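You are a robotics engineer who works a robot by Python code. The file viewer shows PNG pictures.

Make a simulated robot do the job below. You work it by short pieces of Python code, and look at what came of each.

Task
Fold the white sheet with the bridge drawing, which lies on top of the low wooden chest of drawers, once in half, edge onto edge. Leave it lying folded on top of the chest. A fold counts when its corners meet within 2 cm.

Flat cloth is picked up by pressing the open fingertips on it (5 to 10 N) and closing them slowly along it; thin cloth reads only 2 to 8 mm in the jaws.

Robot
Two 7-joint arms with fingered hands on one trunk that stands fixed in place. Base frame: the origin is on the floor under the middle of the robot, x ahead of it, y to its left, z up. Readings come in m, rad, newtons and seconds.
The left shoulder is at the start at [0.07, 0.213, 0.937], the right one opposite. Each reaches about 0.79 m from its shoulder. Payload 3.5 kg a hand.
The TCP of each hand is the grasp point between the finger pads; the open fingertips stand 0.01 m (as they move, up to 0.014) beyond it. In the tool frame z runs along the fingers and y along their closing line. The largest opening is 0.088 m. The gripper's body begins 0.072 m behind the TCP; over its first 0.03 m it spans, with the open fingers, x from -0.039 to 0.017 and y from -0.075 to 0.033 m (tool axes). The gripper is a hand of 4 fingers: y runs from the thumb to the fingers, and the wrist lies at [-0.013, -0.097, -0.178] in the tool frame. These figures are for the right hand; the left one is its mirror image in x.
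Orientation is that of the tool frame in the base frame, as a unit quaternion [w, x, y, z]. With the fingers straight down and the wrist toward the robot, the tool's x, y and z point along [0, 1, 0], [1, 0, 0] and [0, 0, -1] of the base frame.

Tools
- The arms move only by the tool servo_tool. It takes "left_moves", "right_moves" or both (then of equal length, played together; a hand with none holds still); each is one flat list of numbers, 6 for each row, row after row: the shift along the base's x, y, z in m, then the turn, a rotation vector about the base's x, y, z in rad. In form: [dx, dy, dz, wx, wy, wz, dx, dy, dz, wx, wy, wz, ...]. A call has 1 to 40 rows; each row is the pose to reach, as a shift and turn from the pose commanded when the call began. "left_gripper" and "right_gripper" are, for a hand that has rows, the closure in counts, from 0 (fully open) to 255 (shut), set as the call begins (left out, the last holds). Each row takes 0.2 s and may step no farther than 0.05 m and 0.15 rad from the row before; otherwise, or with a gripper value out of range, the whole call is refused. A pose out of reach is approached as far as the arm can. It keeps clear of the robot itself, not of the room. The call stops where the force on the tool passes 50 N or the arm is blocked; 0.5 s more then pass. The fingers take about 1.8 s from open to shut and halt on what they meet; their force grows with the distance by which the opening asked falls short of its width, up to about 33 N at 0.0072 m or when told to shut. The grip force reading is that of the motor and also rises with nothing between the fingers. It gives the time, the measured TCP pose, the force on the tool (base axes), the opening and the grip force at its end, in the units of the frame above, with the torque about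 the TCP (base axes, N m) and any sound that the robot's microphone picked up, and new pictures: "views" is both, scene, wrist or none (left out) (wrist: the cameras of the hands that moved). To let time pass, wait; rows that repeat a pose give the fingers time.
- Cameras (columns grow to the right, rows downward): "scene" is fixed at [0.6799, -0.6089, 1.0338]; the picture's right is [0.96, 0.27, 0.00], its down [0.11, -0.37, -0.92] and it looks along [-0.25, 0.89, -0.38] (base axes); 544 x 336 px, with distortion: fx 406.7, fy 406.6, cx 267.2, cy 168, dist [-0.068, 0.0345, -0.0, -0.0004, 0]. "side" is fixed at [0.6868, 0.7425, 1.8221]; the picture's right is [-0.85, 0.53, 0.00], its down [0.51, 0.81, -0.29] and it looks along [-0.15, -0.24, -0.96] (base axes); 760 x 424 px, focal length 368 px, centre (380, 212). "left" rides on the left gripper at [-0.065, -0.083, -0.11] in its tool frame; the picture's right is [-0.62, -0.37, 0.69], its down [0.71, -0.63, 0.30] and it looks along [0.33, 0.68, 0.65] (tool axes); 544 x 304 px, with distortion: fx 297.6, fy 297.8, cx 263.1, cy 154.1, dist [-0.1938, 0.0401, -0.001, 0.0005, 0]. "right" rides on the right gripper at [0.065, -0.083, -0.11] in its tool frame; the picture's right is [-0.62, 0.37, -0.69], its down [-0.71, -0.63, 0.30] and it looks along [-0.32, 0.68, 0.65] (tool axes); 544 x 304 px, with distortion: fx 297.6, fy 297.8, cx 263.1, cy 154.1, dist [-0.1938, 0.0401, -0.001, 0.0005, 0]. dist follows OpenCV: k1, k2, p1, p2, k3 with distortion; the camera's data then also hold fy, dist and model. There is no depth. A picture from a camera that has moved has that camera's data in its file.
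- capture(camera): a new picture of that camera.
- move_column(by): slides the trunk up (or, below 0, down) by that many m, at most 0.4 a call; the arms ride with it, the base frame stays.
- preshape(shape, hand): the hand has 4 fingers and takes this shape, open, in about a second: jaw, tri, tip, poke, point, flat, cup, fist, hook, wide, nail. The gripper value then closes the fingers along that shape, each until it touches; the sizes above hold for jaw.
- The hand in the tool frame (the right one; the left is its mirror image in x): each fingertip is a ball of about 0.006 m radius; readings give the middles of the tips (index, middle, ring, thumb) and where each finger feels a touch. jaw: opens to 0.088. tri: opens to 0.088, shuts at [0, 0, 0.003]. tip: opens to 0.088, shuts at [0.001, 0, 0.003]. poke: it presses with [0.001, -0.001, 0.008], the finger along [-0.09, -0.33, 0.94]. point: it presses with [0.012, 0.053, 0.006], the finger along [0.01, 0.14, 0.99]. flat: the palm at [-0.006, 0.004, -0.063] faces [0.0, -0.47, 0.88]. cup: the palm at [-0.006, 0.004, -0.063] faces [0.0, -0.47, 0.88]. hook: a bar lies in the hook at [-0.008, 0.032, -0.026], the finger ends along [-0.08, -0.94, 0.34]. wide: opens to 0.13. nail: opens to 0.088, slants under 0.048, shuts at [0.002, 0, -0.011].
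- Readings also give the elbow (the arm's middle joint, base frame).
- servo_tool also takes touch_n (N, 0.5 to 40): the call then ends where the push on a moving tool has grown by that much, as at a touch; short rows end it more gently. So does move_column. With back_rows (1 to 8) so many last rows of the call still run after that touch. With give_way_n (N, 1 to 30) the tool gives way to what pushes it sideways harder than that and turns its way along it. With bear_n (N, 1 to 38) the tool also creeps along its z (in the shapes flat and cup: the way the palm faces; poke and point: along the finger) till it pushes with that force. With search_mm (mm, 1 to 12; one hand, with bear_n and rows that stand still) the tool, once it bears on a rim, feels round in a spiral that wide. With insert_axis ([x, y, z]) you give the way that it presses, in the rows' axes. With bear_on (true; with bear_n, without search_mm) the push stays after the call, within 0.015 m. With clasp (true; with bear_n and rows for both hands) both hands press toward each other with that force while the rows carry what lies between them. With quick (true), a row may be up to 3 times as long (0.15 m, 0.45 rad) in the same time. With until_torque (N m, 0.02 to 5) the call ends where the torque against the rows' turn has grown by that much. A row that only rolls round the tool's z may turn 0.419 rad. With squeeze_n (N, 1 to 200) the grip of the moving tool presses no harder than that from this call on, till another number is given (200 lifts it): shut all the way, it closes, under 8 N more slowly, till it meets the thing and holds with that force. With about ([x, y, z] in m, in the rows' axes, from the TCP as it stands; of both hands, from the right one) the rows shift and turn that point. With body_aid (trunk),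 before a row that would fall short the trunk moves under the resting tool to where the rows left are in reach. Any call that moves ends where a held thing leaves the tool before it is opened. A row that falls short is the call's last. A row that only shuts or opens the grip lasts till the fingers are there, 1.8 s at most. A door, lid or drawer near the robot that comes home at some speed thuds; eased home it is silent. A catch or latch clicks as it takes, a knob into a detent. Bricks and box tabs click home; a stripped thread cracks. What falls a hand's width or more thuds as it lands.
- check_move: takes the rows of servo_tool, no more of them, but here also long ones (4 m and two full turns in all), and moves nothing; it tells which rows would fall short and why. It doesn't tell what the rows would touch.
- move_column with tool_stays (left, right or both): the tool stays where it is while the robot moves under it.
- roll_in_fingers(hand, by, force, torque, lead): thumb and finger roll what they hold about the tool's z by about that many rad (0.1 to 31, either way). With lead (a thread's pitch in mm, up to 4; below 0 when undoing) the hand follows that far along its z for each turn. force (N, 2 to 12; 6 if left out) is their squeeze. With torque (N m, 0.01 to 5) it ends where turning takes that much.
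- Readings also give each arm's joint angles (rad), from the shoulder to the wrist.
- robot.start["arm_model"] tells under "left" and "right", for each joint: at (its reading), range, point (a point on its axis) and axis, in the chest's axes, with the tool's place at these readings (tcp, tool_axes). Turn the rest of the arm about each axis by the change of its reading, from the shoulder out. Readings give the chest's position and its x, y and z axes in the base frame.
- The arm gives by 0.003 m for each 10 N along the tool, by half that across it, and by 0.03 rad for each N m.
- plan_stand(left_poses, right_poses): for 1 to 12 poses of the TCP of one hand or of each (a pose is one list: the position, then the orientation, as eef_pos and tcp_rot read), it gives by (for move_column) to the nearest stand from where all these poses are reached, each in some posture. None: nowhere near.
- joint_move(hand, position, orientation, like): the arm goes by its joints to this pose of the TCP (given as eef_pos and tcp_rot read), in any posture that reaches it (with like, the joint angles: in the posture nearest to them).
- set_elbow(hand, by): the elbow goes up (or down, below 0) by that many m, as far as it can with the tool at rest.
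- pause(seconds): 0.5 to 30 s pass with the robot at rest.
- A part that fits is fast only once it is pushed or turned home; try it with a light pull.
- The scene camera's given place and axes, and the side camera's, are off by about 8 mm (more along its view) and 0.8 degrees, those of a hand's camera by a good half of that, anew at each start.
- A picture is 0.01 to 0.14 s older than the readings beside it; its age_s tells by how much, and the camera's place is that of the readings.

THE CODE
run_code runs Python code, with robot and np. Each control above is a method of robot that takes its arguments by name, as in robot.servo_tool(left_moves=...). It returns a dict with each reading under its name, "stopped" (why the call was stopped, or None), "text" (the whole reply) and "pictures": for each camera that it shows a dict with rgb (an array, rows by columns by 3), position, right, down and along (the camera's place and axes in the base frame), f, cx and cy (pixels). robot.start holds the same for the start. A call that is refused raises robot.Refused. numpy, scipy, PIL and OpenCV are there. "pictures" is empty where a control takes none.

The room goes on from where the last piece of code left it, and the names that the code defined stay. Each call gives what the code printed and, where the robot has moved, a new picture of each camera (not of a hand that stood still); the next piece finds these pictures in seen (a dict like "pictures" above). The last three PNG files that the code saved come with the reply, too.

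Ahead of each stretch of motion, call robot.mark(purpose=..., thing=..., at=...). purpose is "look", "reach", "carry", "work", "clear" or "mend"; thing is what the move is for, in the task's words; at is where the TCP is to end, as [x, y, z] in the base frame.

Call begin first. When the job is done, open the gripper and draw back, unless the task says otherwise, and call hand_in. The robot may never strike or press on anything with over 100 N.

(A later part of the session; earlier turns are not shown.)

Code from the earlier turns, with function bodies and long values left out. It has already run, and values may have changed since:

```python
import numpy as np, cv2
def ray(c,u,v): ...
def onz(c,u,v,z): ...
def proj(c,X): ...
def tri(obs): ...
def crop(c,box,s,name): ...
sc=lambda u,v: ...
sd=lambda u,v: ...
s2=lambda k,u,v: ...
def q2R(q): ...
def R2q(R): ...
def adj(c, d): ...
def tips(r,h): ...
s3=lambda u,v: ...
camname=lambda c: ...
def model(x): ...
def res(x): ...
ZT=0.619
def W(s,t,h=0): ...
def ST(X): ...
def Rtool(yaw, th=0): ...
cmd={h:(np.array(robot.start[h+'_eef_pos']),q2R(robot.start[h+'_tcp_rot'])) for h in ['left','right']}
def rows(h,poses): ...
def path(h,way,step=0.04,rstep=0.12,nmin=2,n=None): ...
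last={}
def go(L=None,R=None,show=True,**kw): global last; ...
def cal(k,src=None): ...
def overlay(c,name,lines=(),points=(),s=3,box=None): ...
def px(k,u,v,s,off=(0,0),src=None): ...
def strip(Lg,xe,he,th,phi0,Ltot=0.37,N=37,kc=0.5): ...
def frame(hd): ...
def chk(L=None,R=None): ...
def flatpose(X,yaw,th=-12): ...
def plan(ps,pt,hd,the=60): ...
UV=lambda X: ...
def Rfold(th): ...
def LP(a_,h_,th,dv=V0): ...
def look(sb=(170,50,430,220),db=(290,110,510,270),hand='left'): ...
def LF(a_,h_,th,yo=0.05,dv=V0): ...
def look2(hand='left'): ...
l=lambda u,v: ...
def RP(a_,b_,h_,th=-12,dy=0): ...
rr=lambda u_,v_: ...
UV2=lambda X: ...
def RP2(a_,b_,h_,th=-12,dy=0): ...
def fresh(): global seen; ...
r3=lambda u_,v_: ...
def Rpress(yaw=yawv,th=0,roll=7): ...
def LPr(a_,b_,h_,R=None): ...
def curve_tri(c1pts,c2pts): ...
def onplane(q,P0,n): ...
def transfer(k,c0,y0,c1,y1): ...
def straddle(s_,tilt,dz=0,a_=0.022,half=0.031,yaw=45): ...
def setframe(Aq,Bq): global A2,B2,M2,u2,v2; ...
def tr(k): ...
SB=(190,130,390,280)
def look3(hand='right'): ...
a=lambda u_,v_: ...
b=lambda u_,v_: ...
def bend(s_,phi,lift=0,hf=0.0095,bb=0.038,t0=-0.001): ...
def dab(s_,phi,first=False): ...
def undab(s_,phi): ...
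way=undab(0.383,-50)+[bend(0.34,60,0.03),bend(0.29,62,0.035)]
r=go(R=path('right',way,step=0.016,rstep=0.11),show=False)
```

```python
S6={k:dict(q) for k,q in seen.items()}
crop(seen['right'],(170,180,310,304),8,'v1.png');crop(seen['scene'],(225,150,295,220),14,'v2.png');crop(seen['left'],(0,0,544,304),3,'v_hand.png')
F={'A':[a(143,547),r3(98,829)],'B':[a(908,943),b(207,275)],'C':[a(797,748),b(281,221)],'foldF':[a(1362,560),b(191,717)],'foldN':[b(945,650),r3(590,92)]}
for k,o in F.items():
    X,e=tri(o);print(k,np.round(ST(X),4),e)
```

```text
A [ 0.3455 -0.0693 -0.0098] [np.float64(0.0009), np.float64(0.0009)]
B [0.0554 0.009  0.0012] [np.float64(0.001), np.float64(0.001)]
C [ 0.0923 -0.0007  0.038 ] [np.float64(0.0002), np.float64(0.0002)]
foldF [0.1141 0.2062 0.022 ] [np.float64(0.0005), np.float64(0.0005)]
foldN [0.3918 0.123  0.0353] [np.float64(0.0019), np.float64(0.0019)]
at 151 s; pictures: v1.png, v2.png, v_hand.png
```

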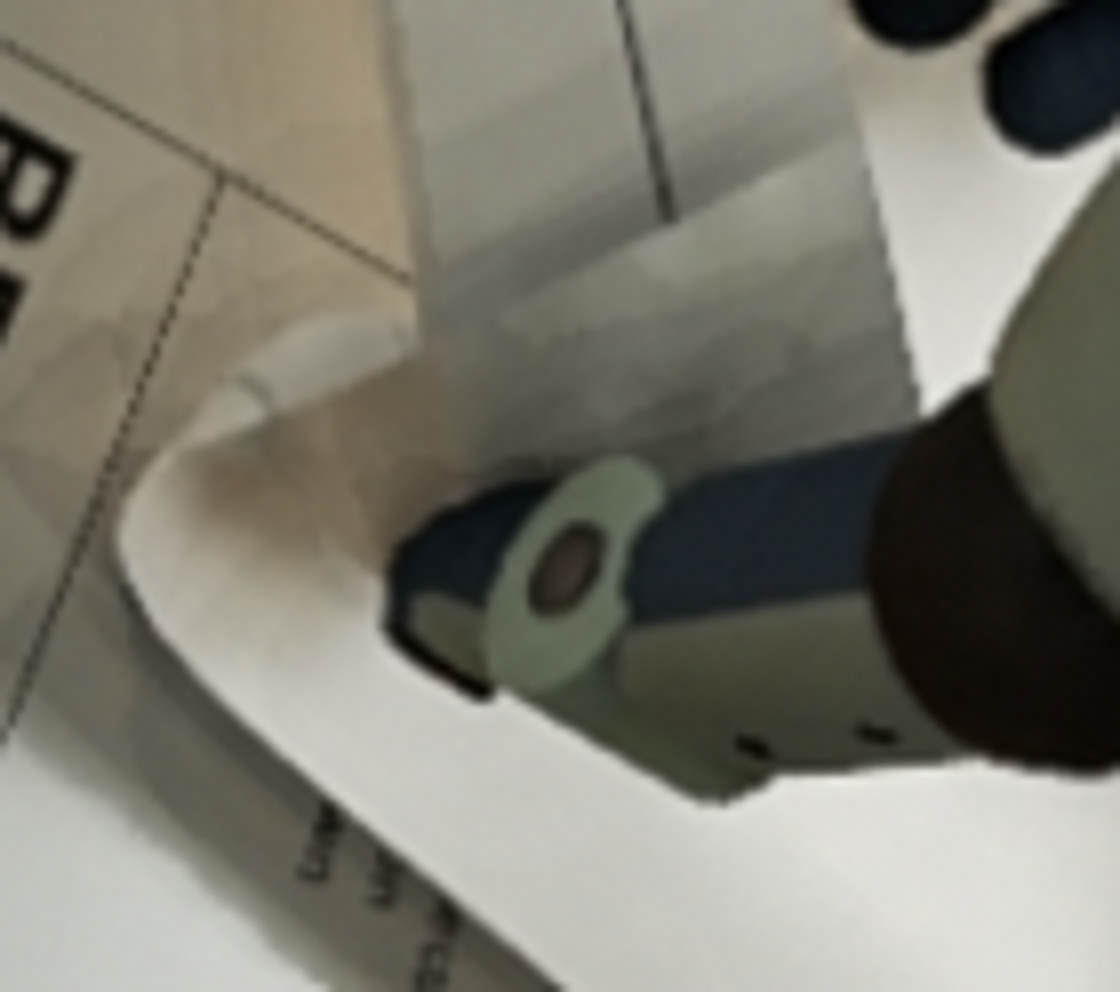

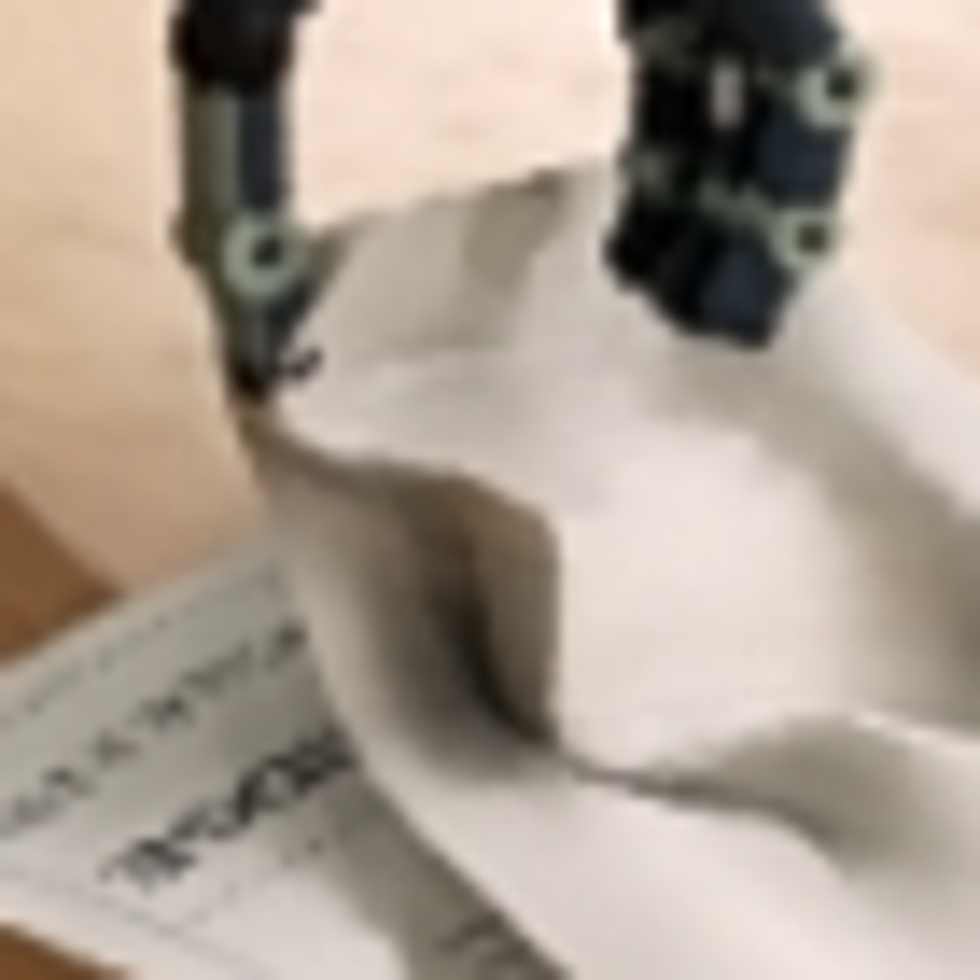

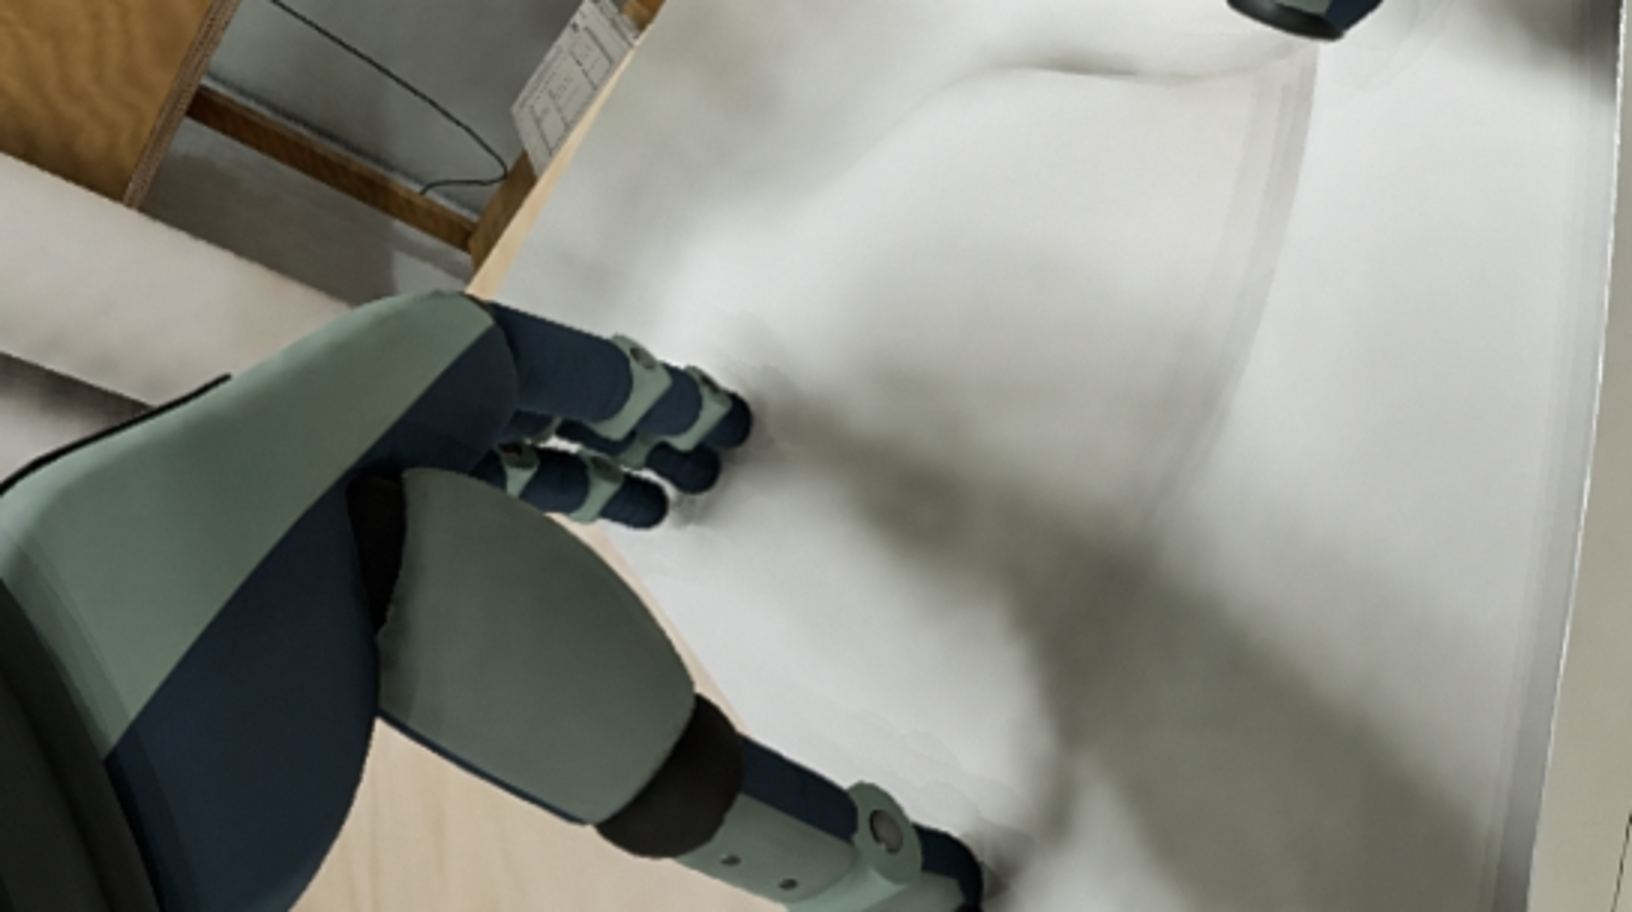

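```python
def TH(s_,t_,h_,tilt=0,yaw=45,yo=-0.032):
    R=Rtool(yaw,-tilt);return (W(s_,t_,h_)-R@np.array([0,yo,0.003]),R)
way=[TH(0.315,-0.033,0.06),TH(0.335,-0.048,0.03)]
robot.mark(purpose='mend',thing='white sheet with the bridge drawing',at=[float(q) for q in way[-1][0]])
r=go(R=path('right',way,step=0.009),show=False)
print(np.round(ST(tips(r,'right')),4),r['right_ft_force'],r['left_ft_force'],r['stopped'])
```

```text
[[ 0.3401  0.0152  0.0285]
 [ 0.3253  0.0156  0.0285]
 [ 0.3115  0.0156  0.0314]
 [ 0.3355 -0.0464  0.0283]] [-0.2, 0.4, 0.6] [-0.7, 1.7, 4.7] None
at 154 s; pictures: scene, right, left, side
```

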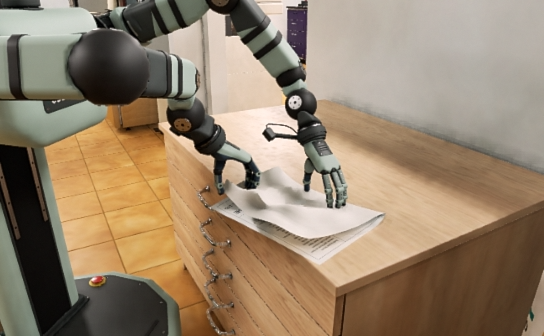

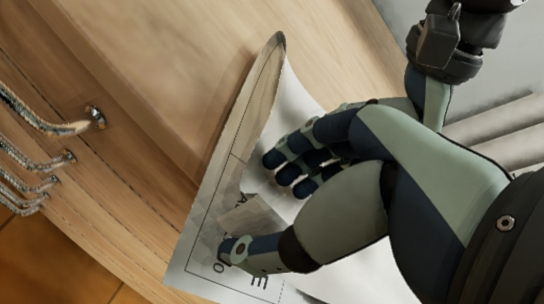

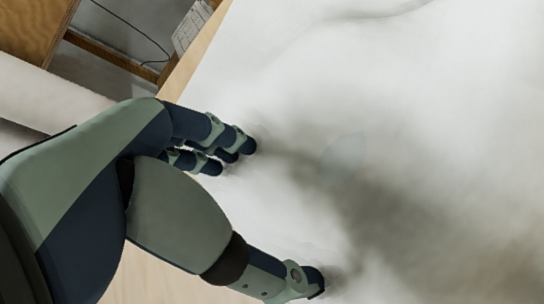

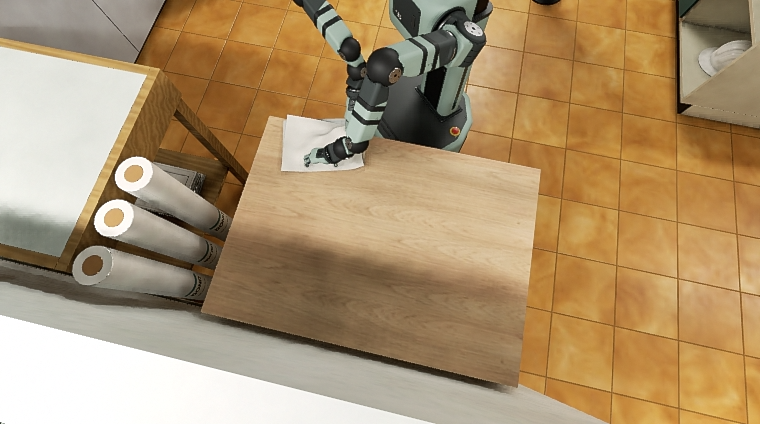

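```python
fresh();look3()
```

```text
at 156 s; pictures: v1.png, v2.png, v_hand.png
```

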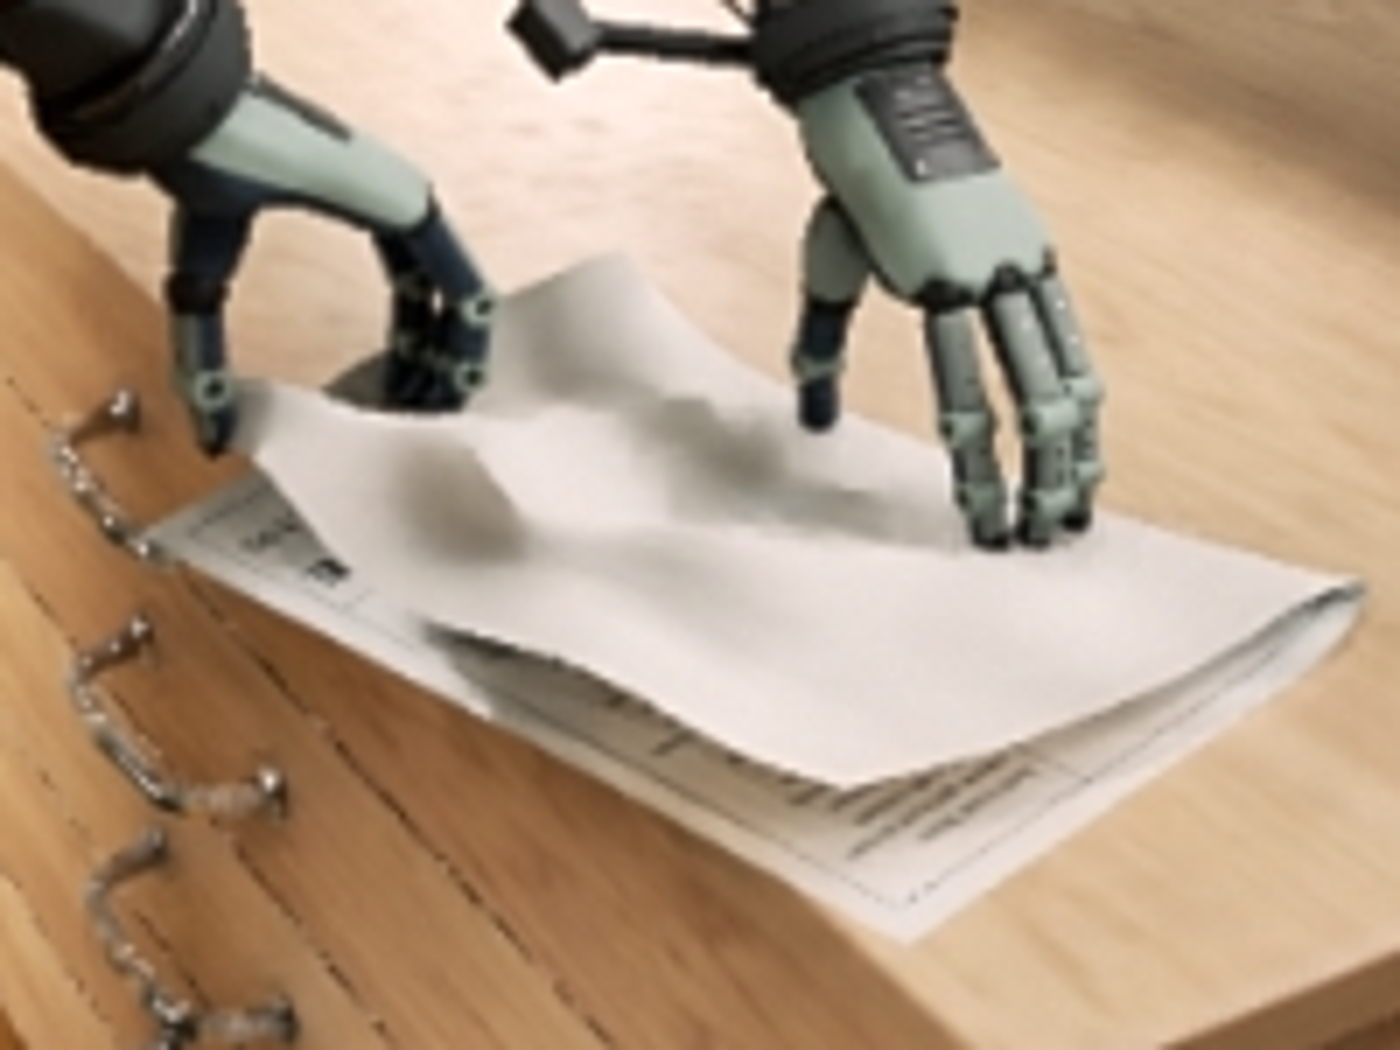

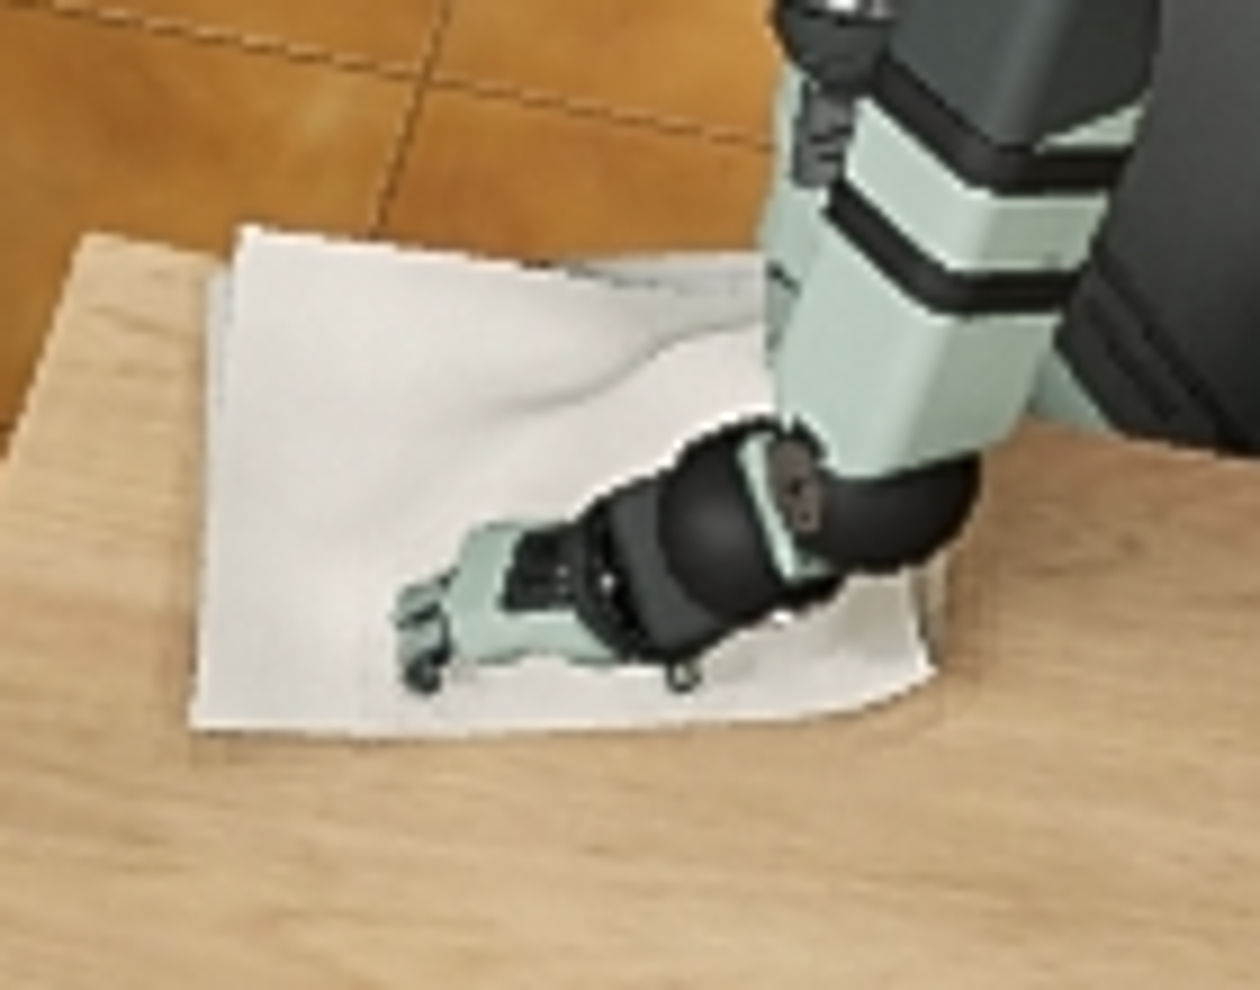

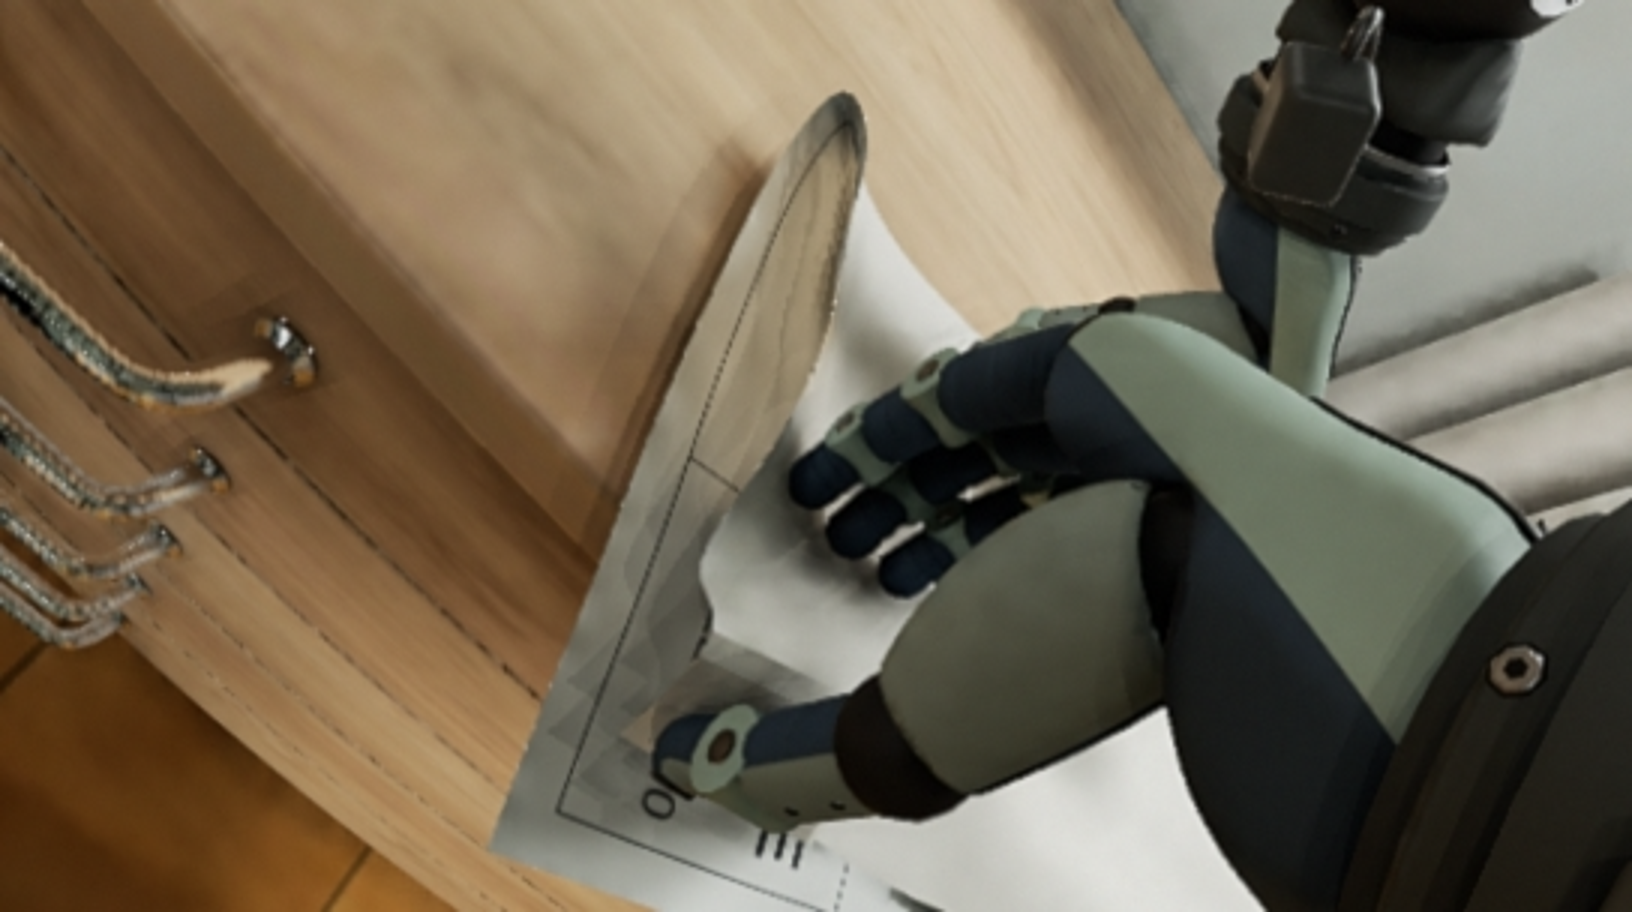

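```python
fresh()
look3('right')
import inspect
print(cmd)
```

```text
{'left': (array([0.5724, 0.172 , 0.6294]), array([[ 0.70041015,  0.71367865,  0.00940306],
       [ 0.71373865, -0.70037814, -0.00689878],
       [ 0.00166219,  0.0115433 , -0.99993199]])), 'right': (array([0.39730552, 0.12216706, 0.652     ]), array([[-0.70710678,  0.70710678,  0.        ],
       [ 0.70710678,  0.70710678,  0.        ],
       [ 0.        ,  0.        , -1.        ]]))}
at 159 s; pictures: v1.png, v2.png, v_hand.png
```

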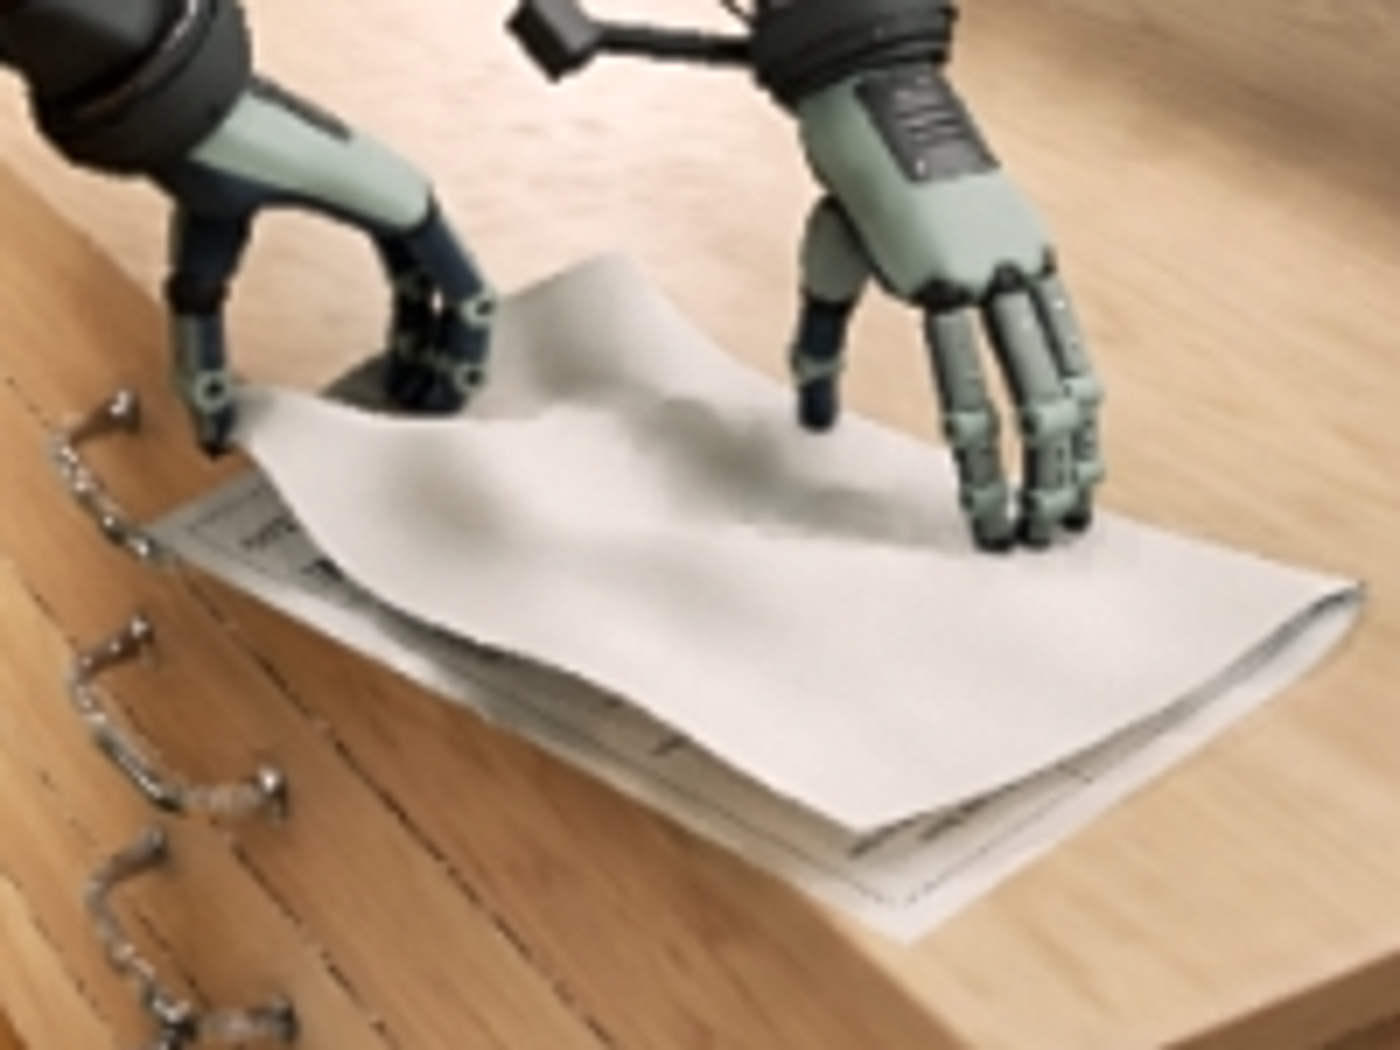

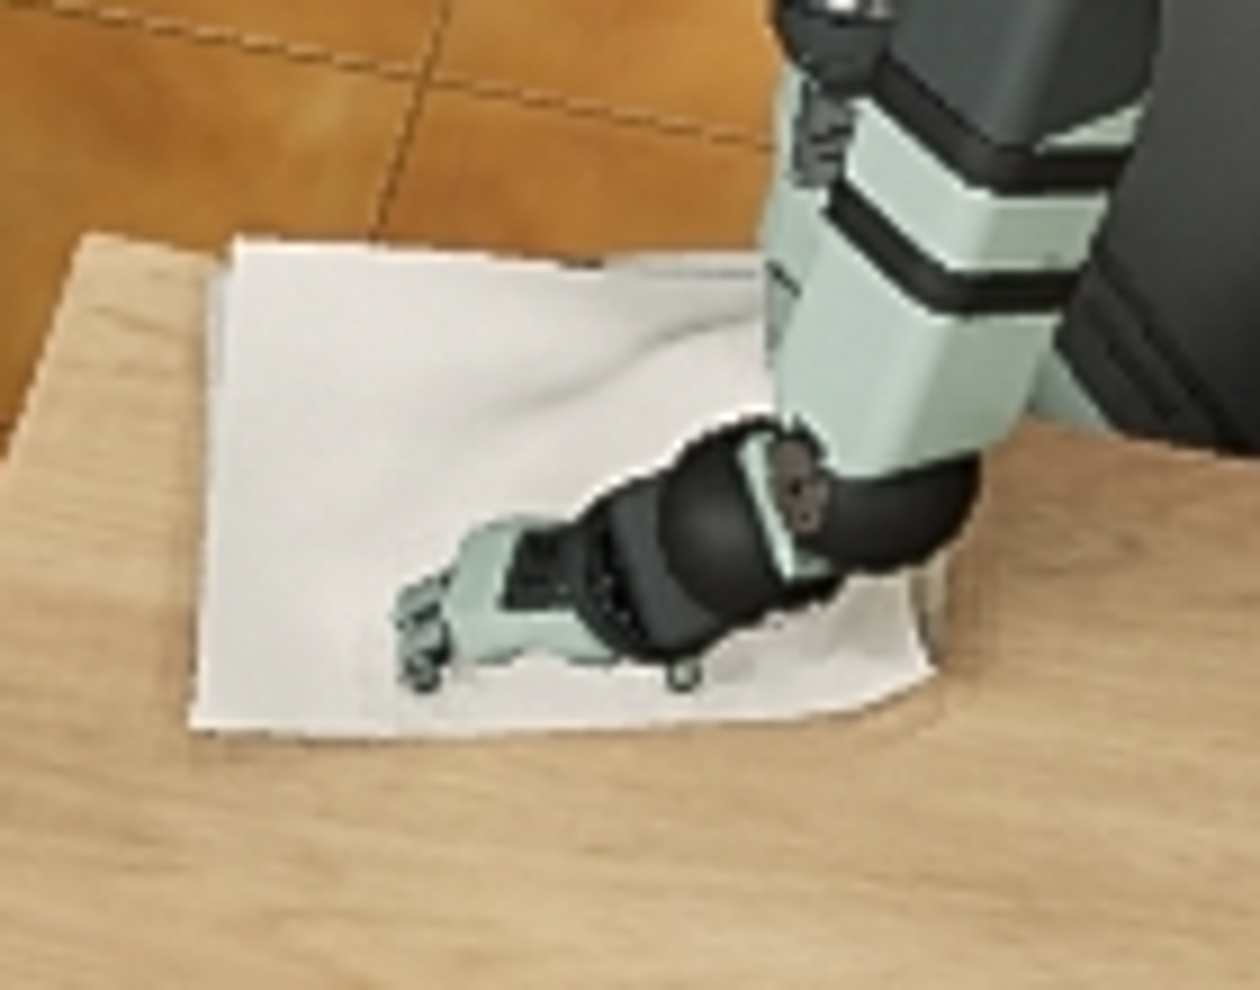

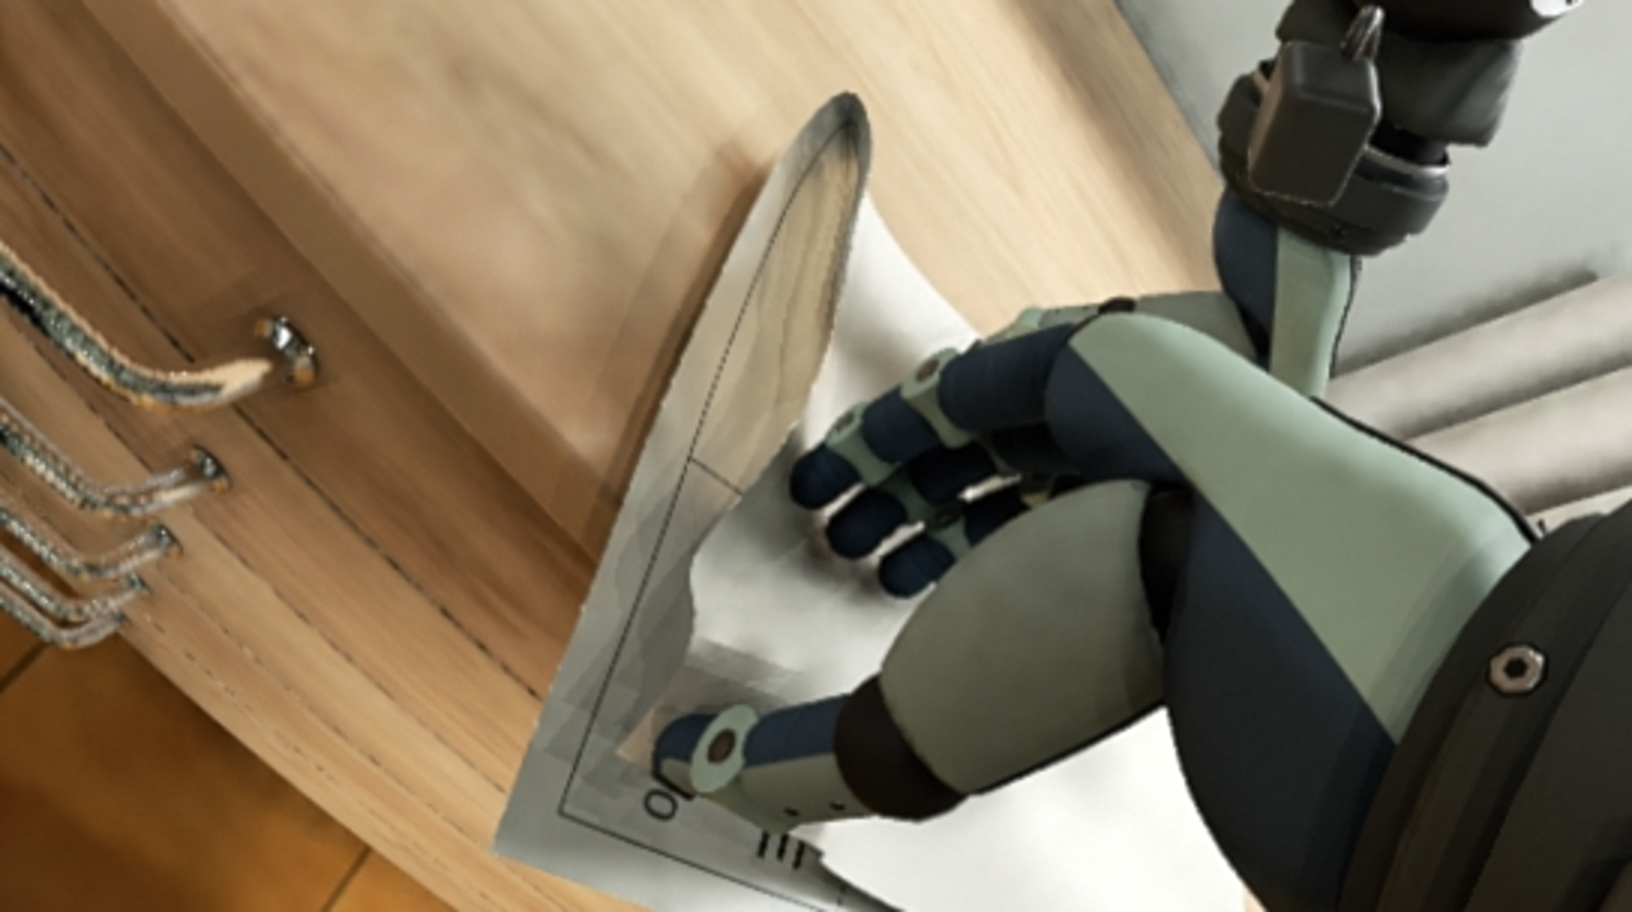

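```python
crop(seen['right'],(180,200,300,304),12,'v1.png')
crop(seen['scene'],(205,170,275,225),18,'v2.png')
crop(seen['left'],(0,0,544,304),3,'v_hand.png')
q=r3(620,750)
for h in (0,0.01,0.02,0.03,0.04):
    X=onz(*q,ZT+h);print(h,np.round(ST(X),4))
print(last['text'])
```

```text
0 [ 0.3363 -0.0417  0.    ]
0.01 [ 0.3413 -0.0463  0.01  ]
0.02 [ 0.3462 -0.0509  0.02  ]
0.03 [ 0.3511 -0.0555  0.03  ]
0.04 [ 0.356 -0.06   0.04 ]
time: 153.7
left_eef_pos: [0.5716, 0.1705, 0.6283]
left_tcp_rot: [0.004, 0.922, 0.388, 0.003]
left_ft_force: [-0.7, 1.7, 4.7]
left_wrist_torque: [-0.1, -0.07, 0.01]
left_width: 0.0752
left_grasp_force: 0.1
left_shape: jaw
left_fingertips: [[-0.0048, 0.0432, 0.0046], [0.0091, 0.0502, 0.0021], [0.0229, 0.0516, -0.0001], [0.0001, -0.0457, 0.0009]]
left_joint angles: [2.014, 0.01, -0.257, 1.513, -0.696, 0.009, -0.658]
left_elbow: [0.347, 0.2239, 1.0414]
right_eef_pos: [0.3979, 0.1226, 0.6509]
right_tcp_rot: [0.002, 0.382, 0.924, 0.004]
right_ft_force: [-0.2, 0.4, 0.6]
right_wrist_torque: [0.02, 0.04, 0.02]
right_width: 0.0514
right_grasp_force: 0.0
right_shape: jaw
right_fingertips: [[0.0052, 0.0304, 0.0037], [-0.0096, 0.0308, 0.0037], [-0.0234, 0.0308, 0.0008], [0.0007, -0.0312, 0.0033]]
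right_joint angles: [1.632, 0.042, 1.332, 1.866, 0.949, 0.559, -0.656]
right_elbow: [0.3643, -0.1967, 0.9459]
right joints allow a turn about the tool's z of: [0.698, -2.094]
trunk travel left (down, up): [-0.5, 0.34]
chest position: [0.0038, 0.0023, 0.9383]
chest axes: [[1.0, 0.0, -0.0031], [0.0, 1.0, -0.0008], [0.0031, 0.0008, 1.0]]
at 159 s; pictures: v1.png, v2.png, v_hand.png
```

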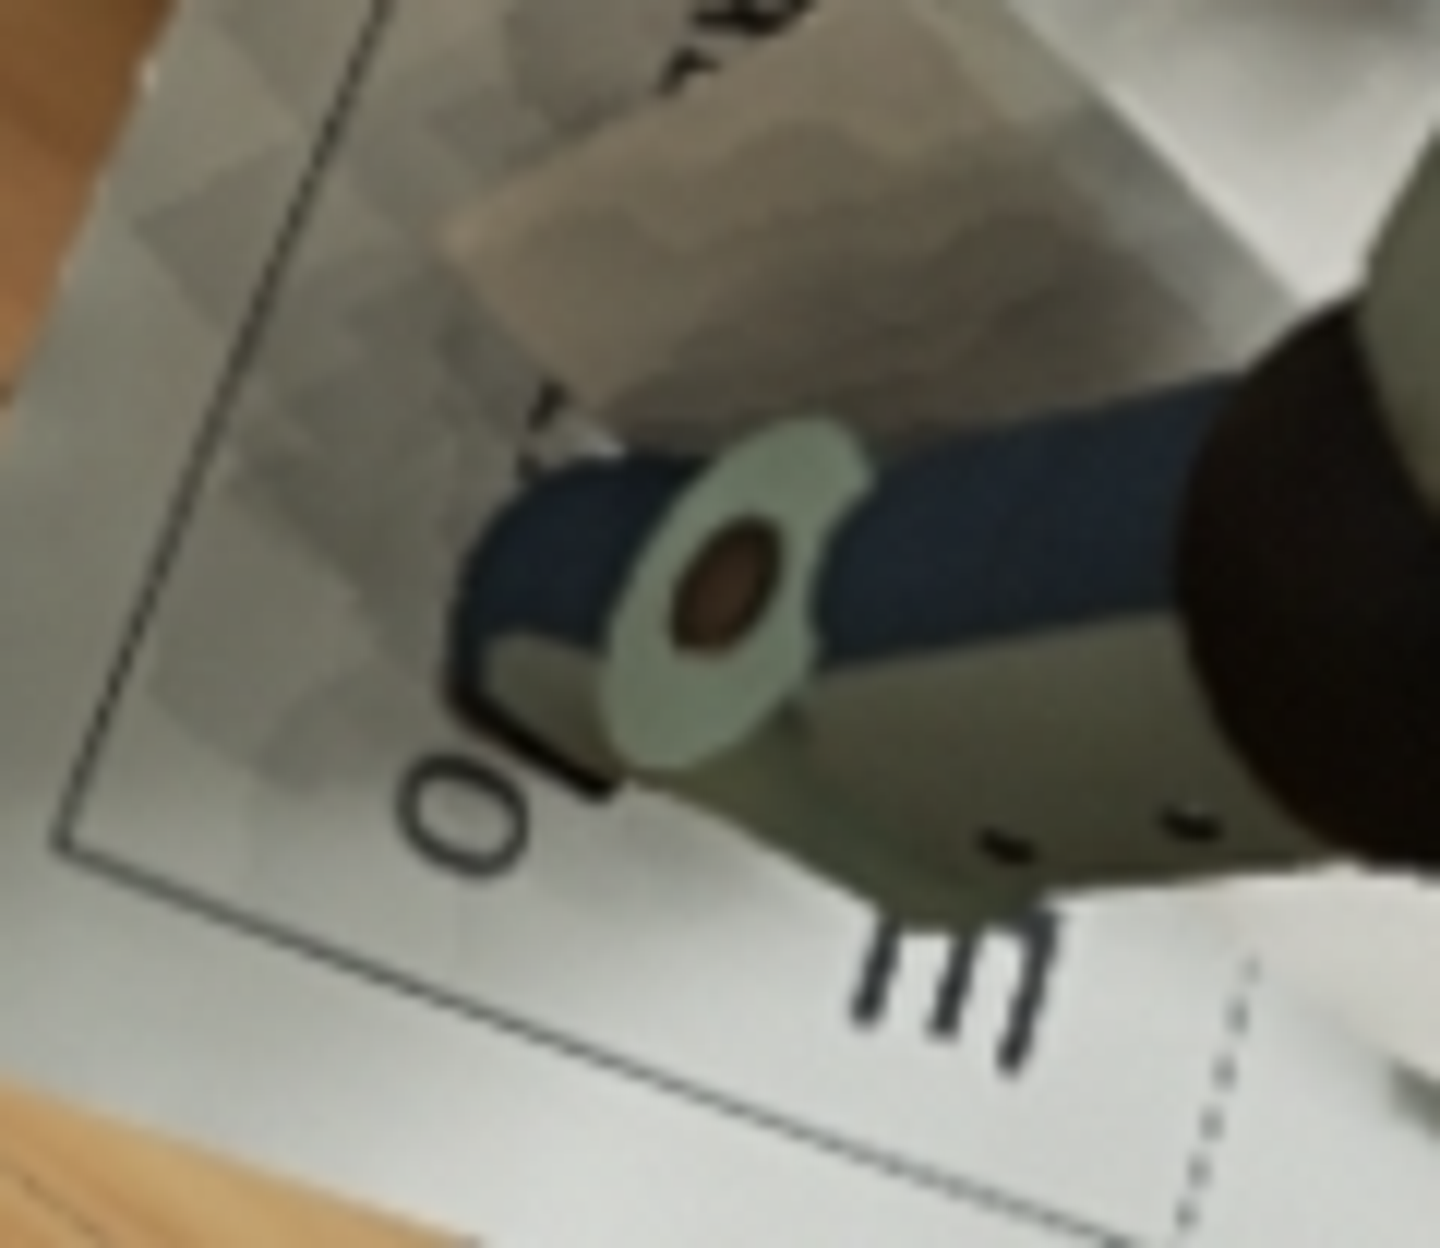

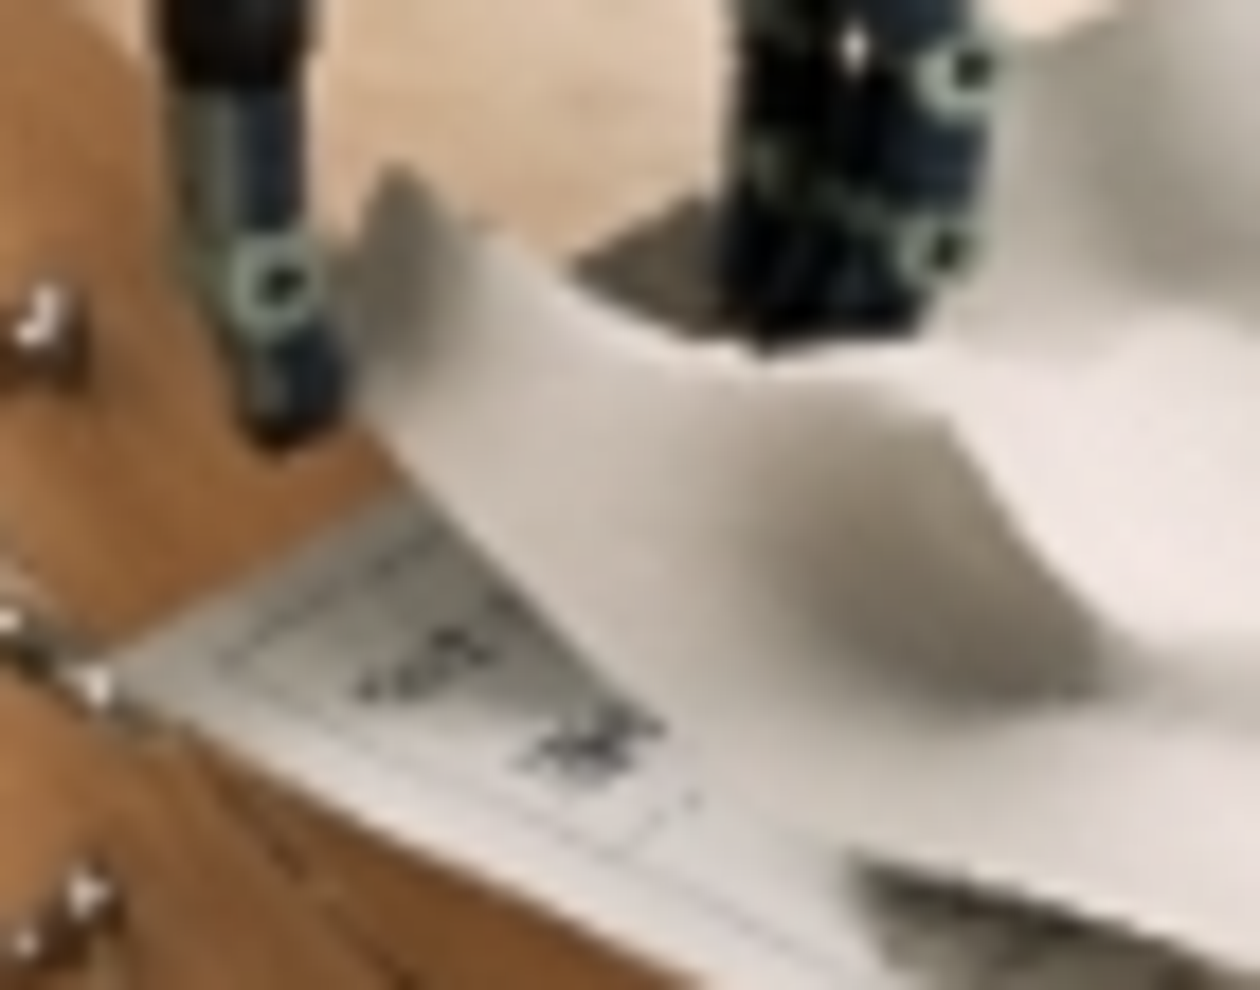

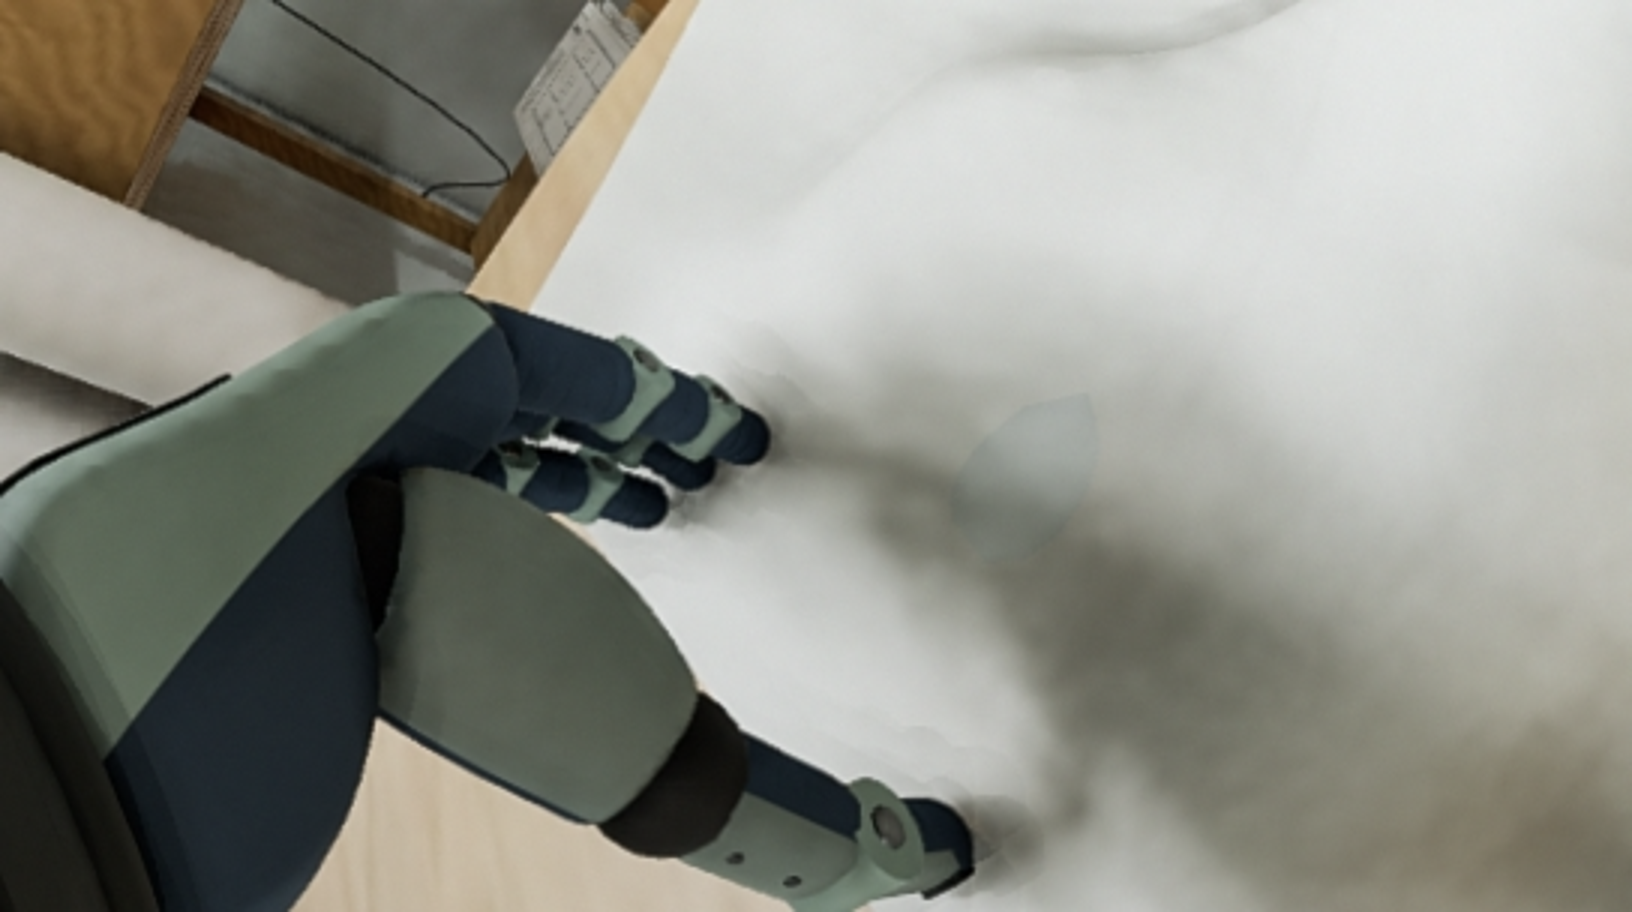

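```python
old={k:seen[k] for k in seen}
print({k:{kk:v for kk,v in seen[k].items() if kk not in('rgb',)}.get('age_s') for k in seen})
fresh()
crop(seen['right'],(160,170,310,304),9,'v1.png')
crop(seen['scene'],(205,170,275,225),18,'v2.png')
crop(seen['scene'],SB,7,'v_hand.png')
```

```text
{'scene': 0.072, 'right': 0.034, 'left': 0.022, 'side': 0.083}
at 161 s; pictures: v1.png, v2.png, v_hand.png
```

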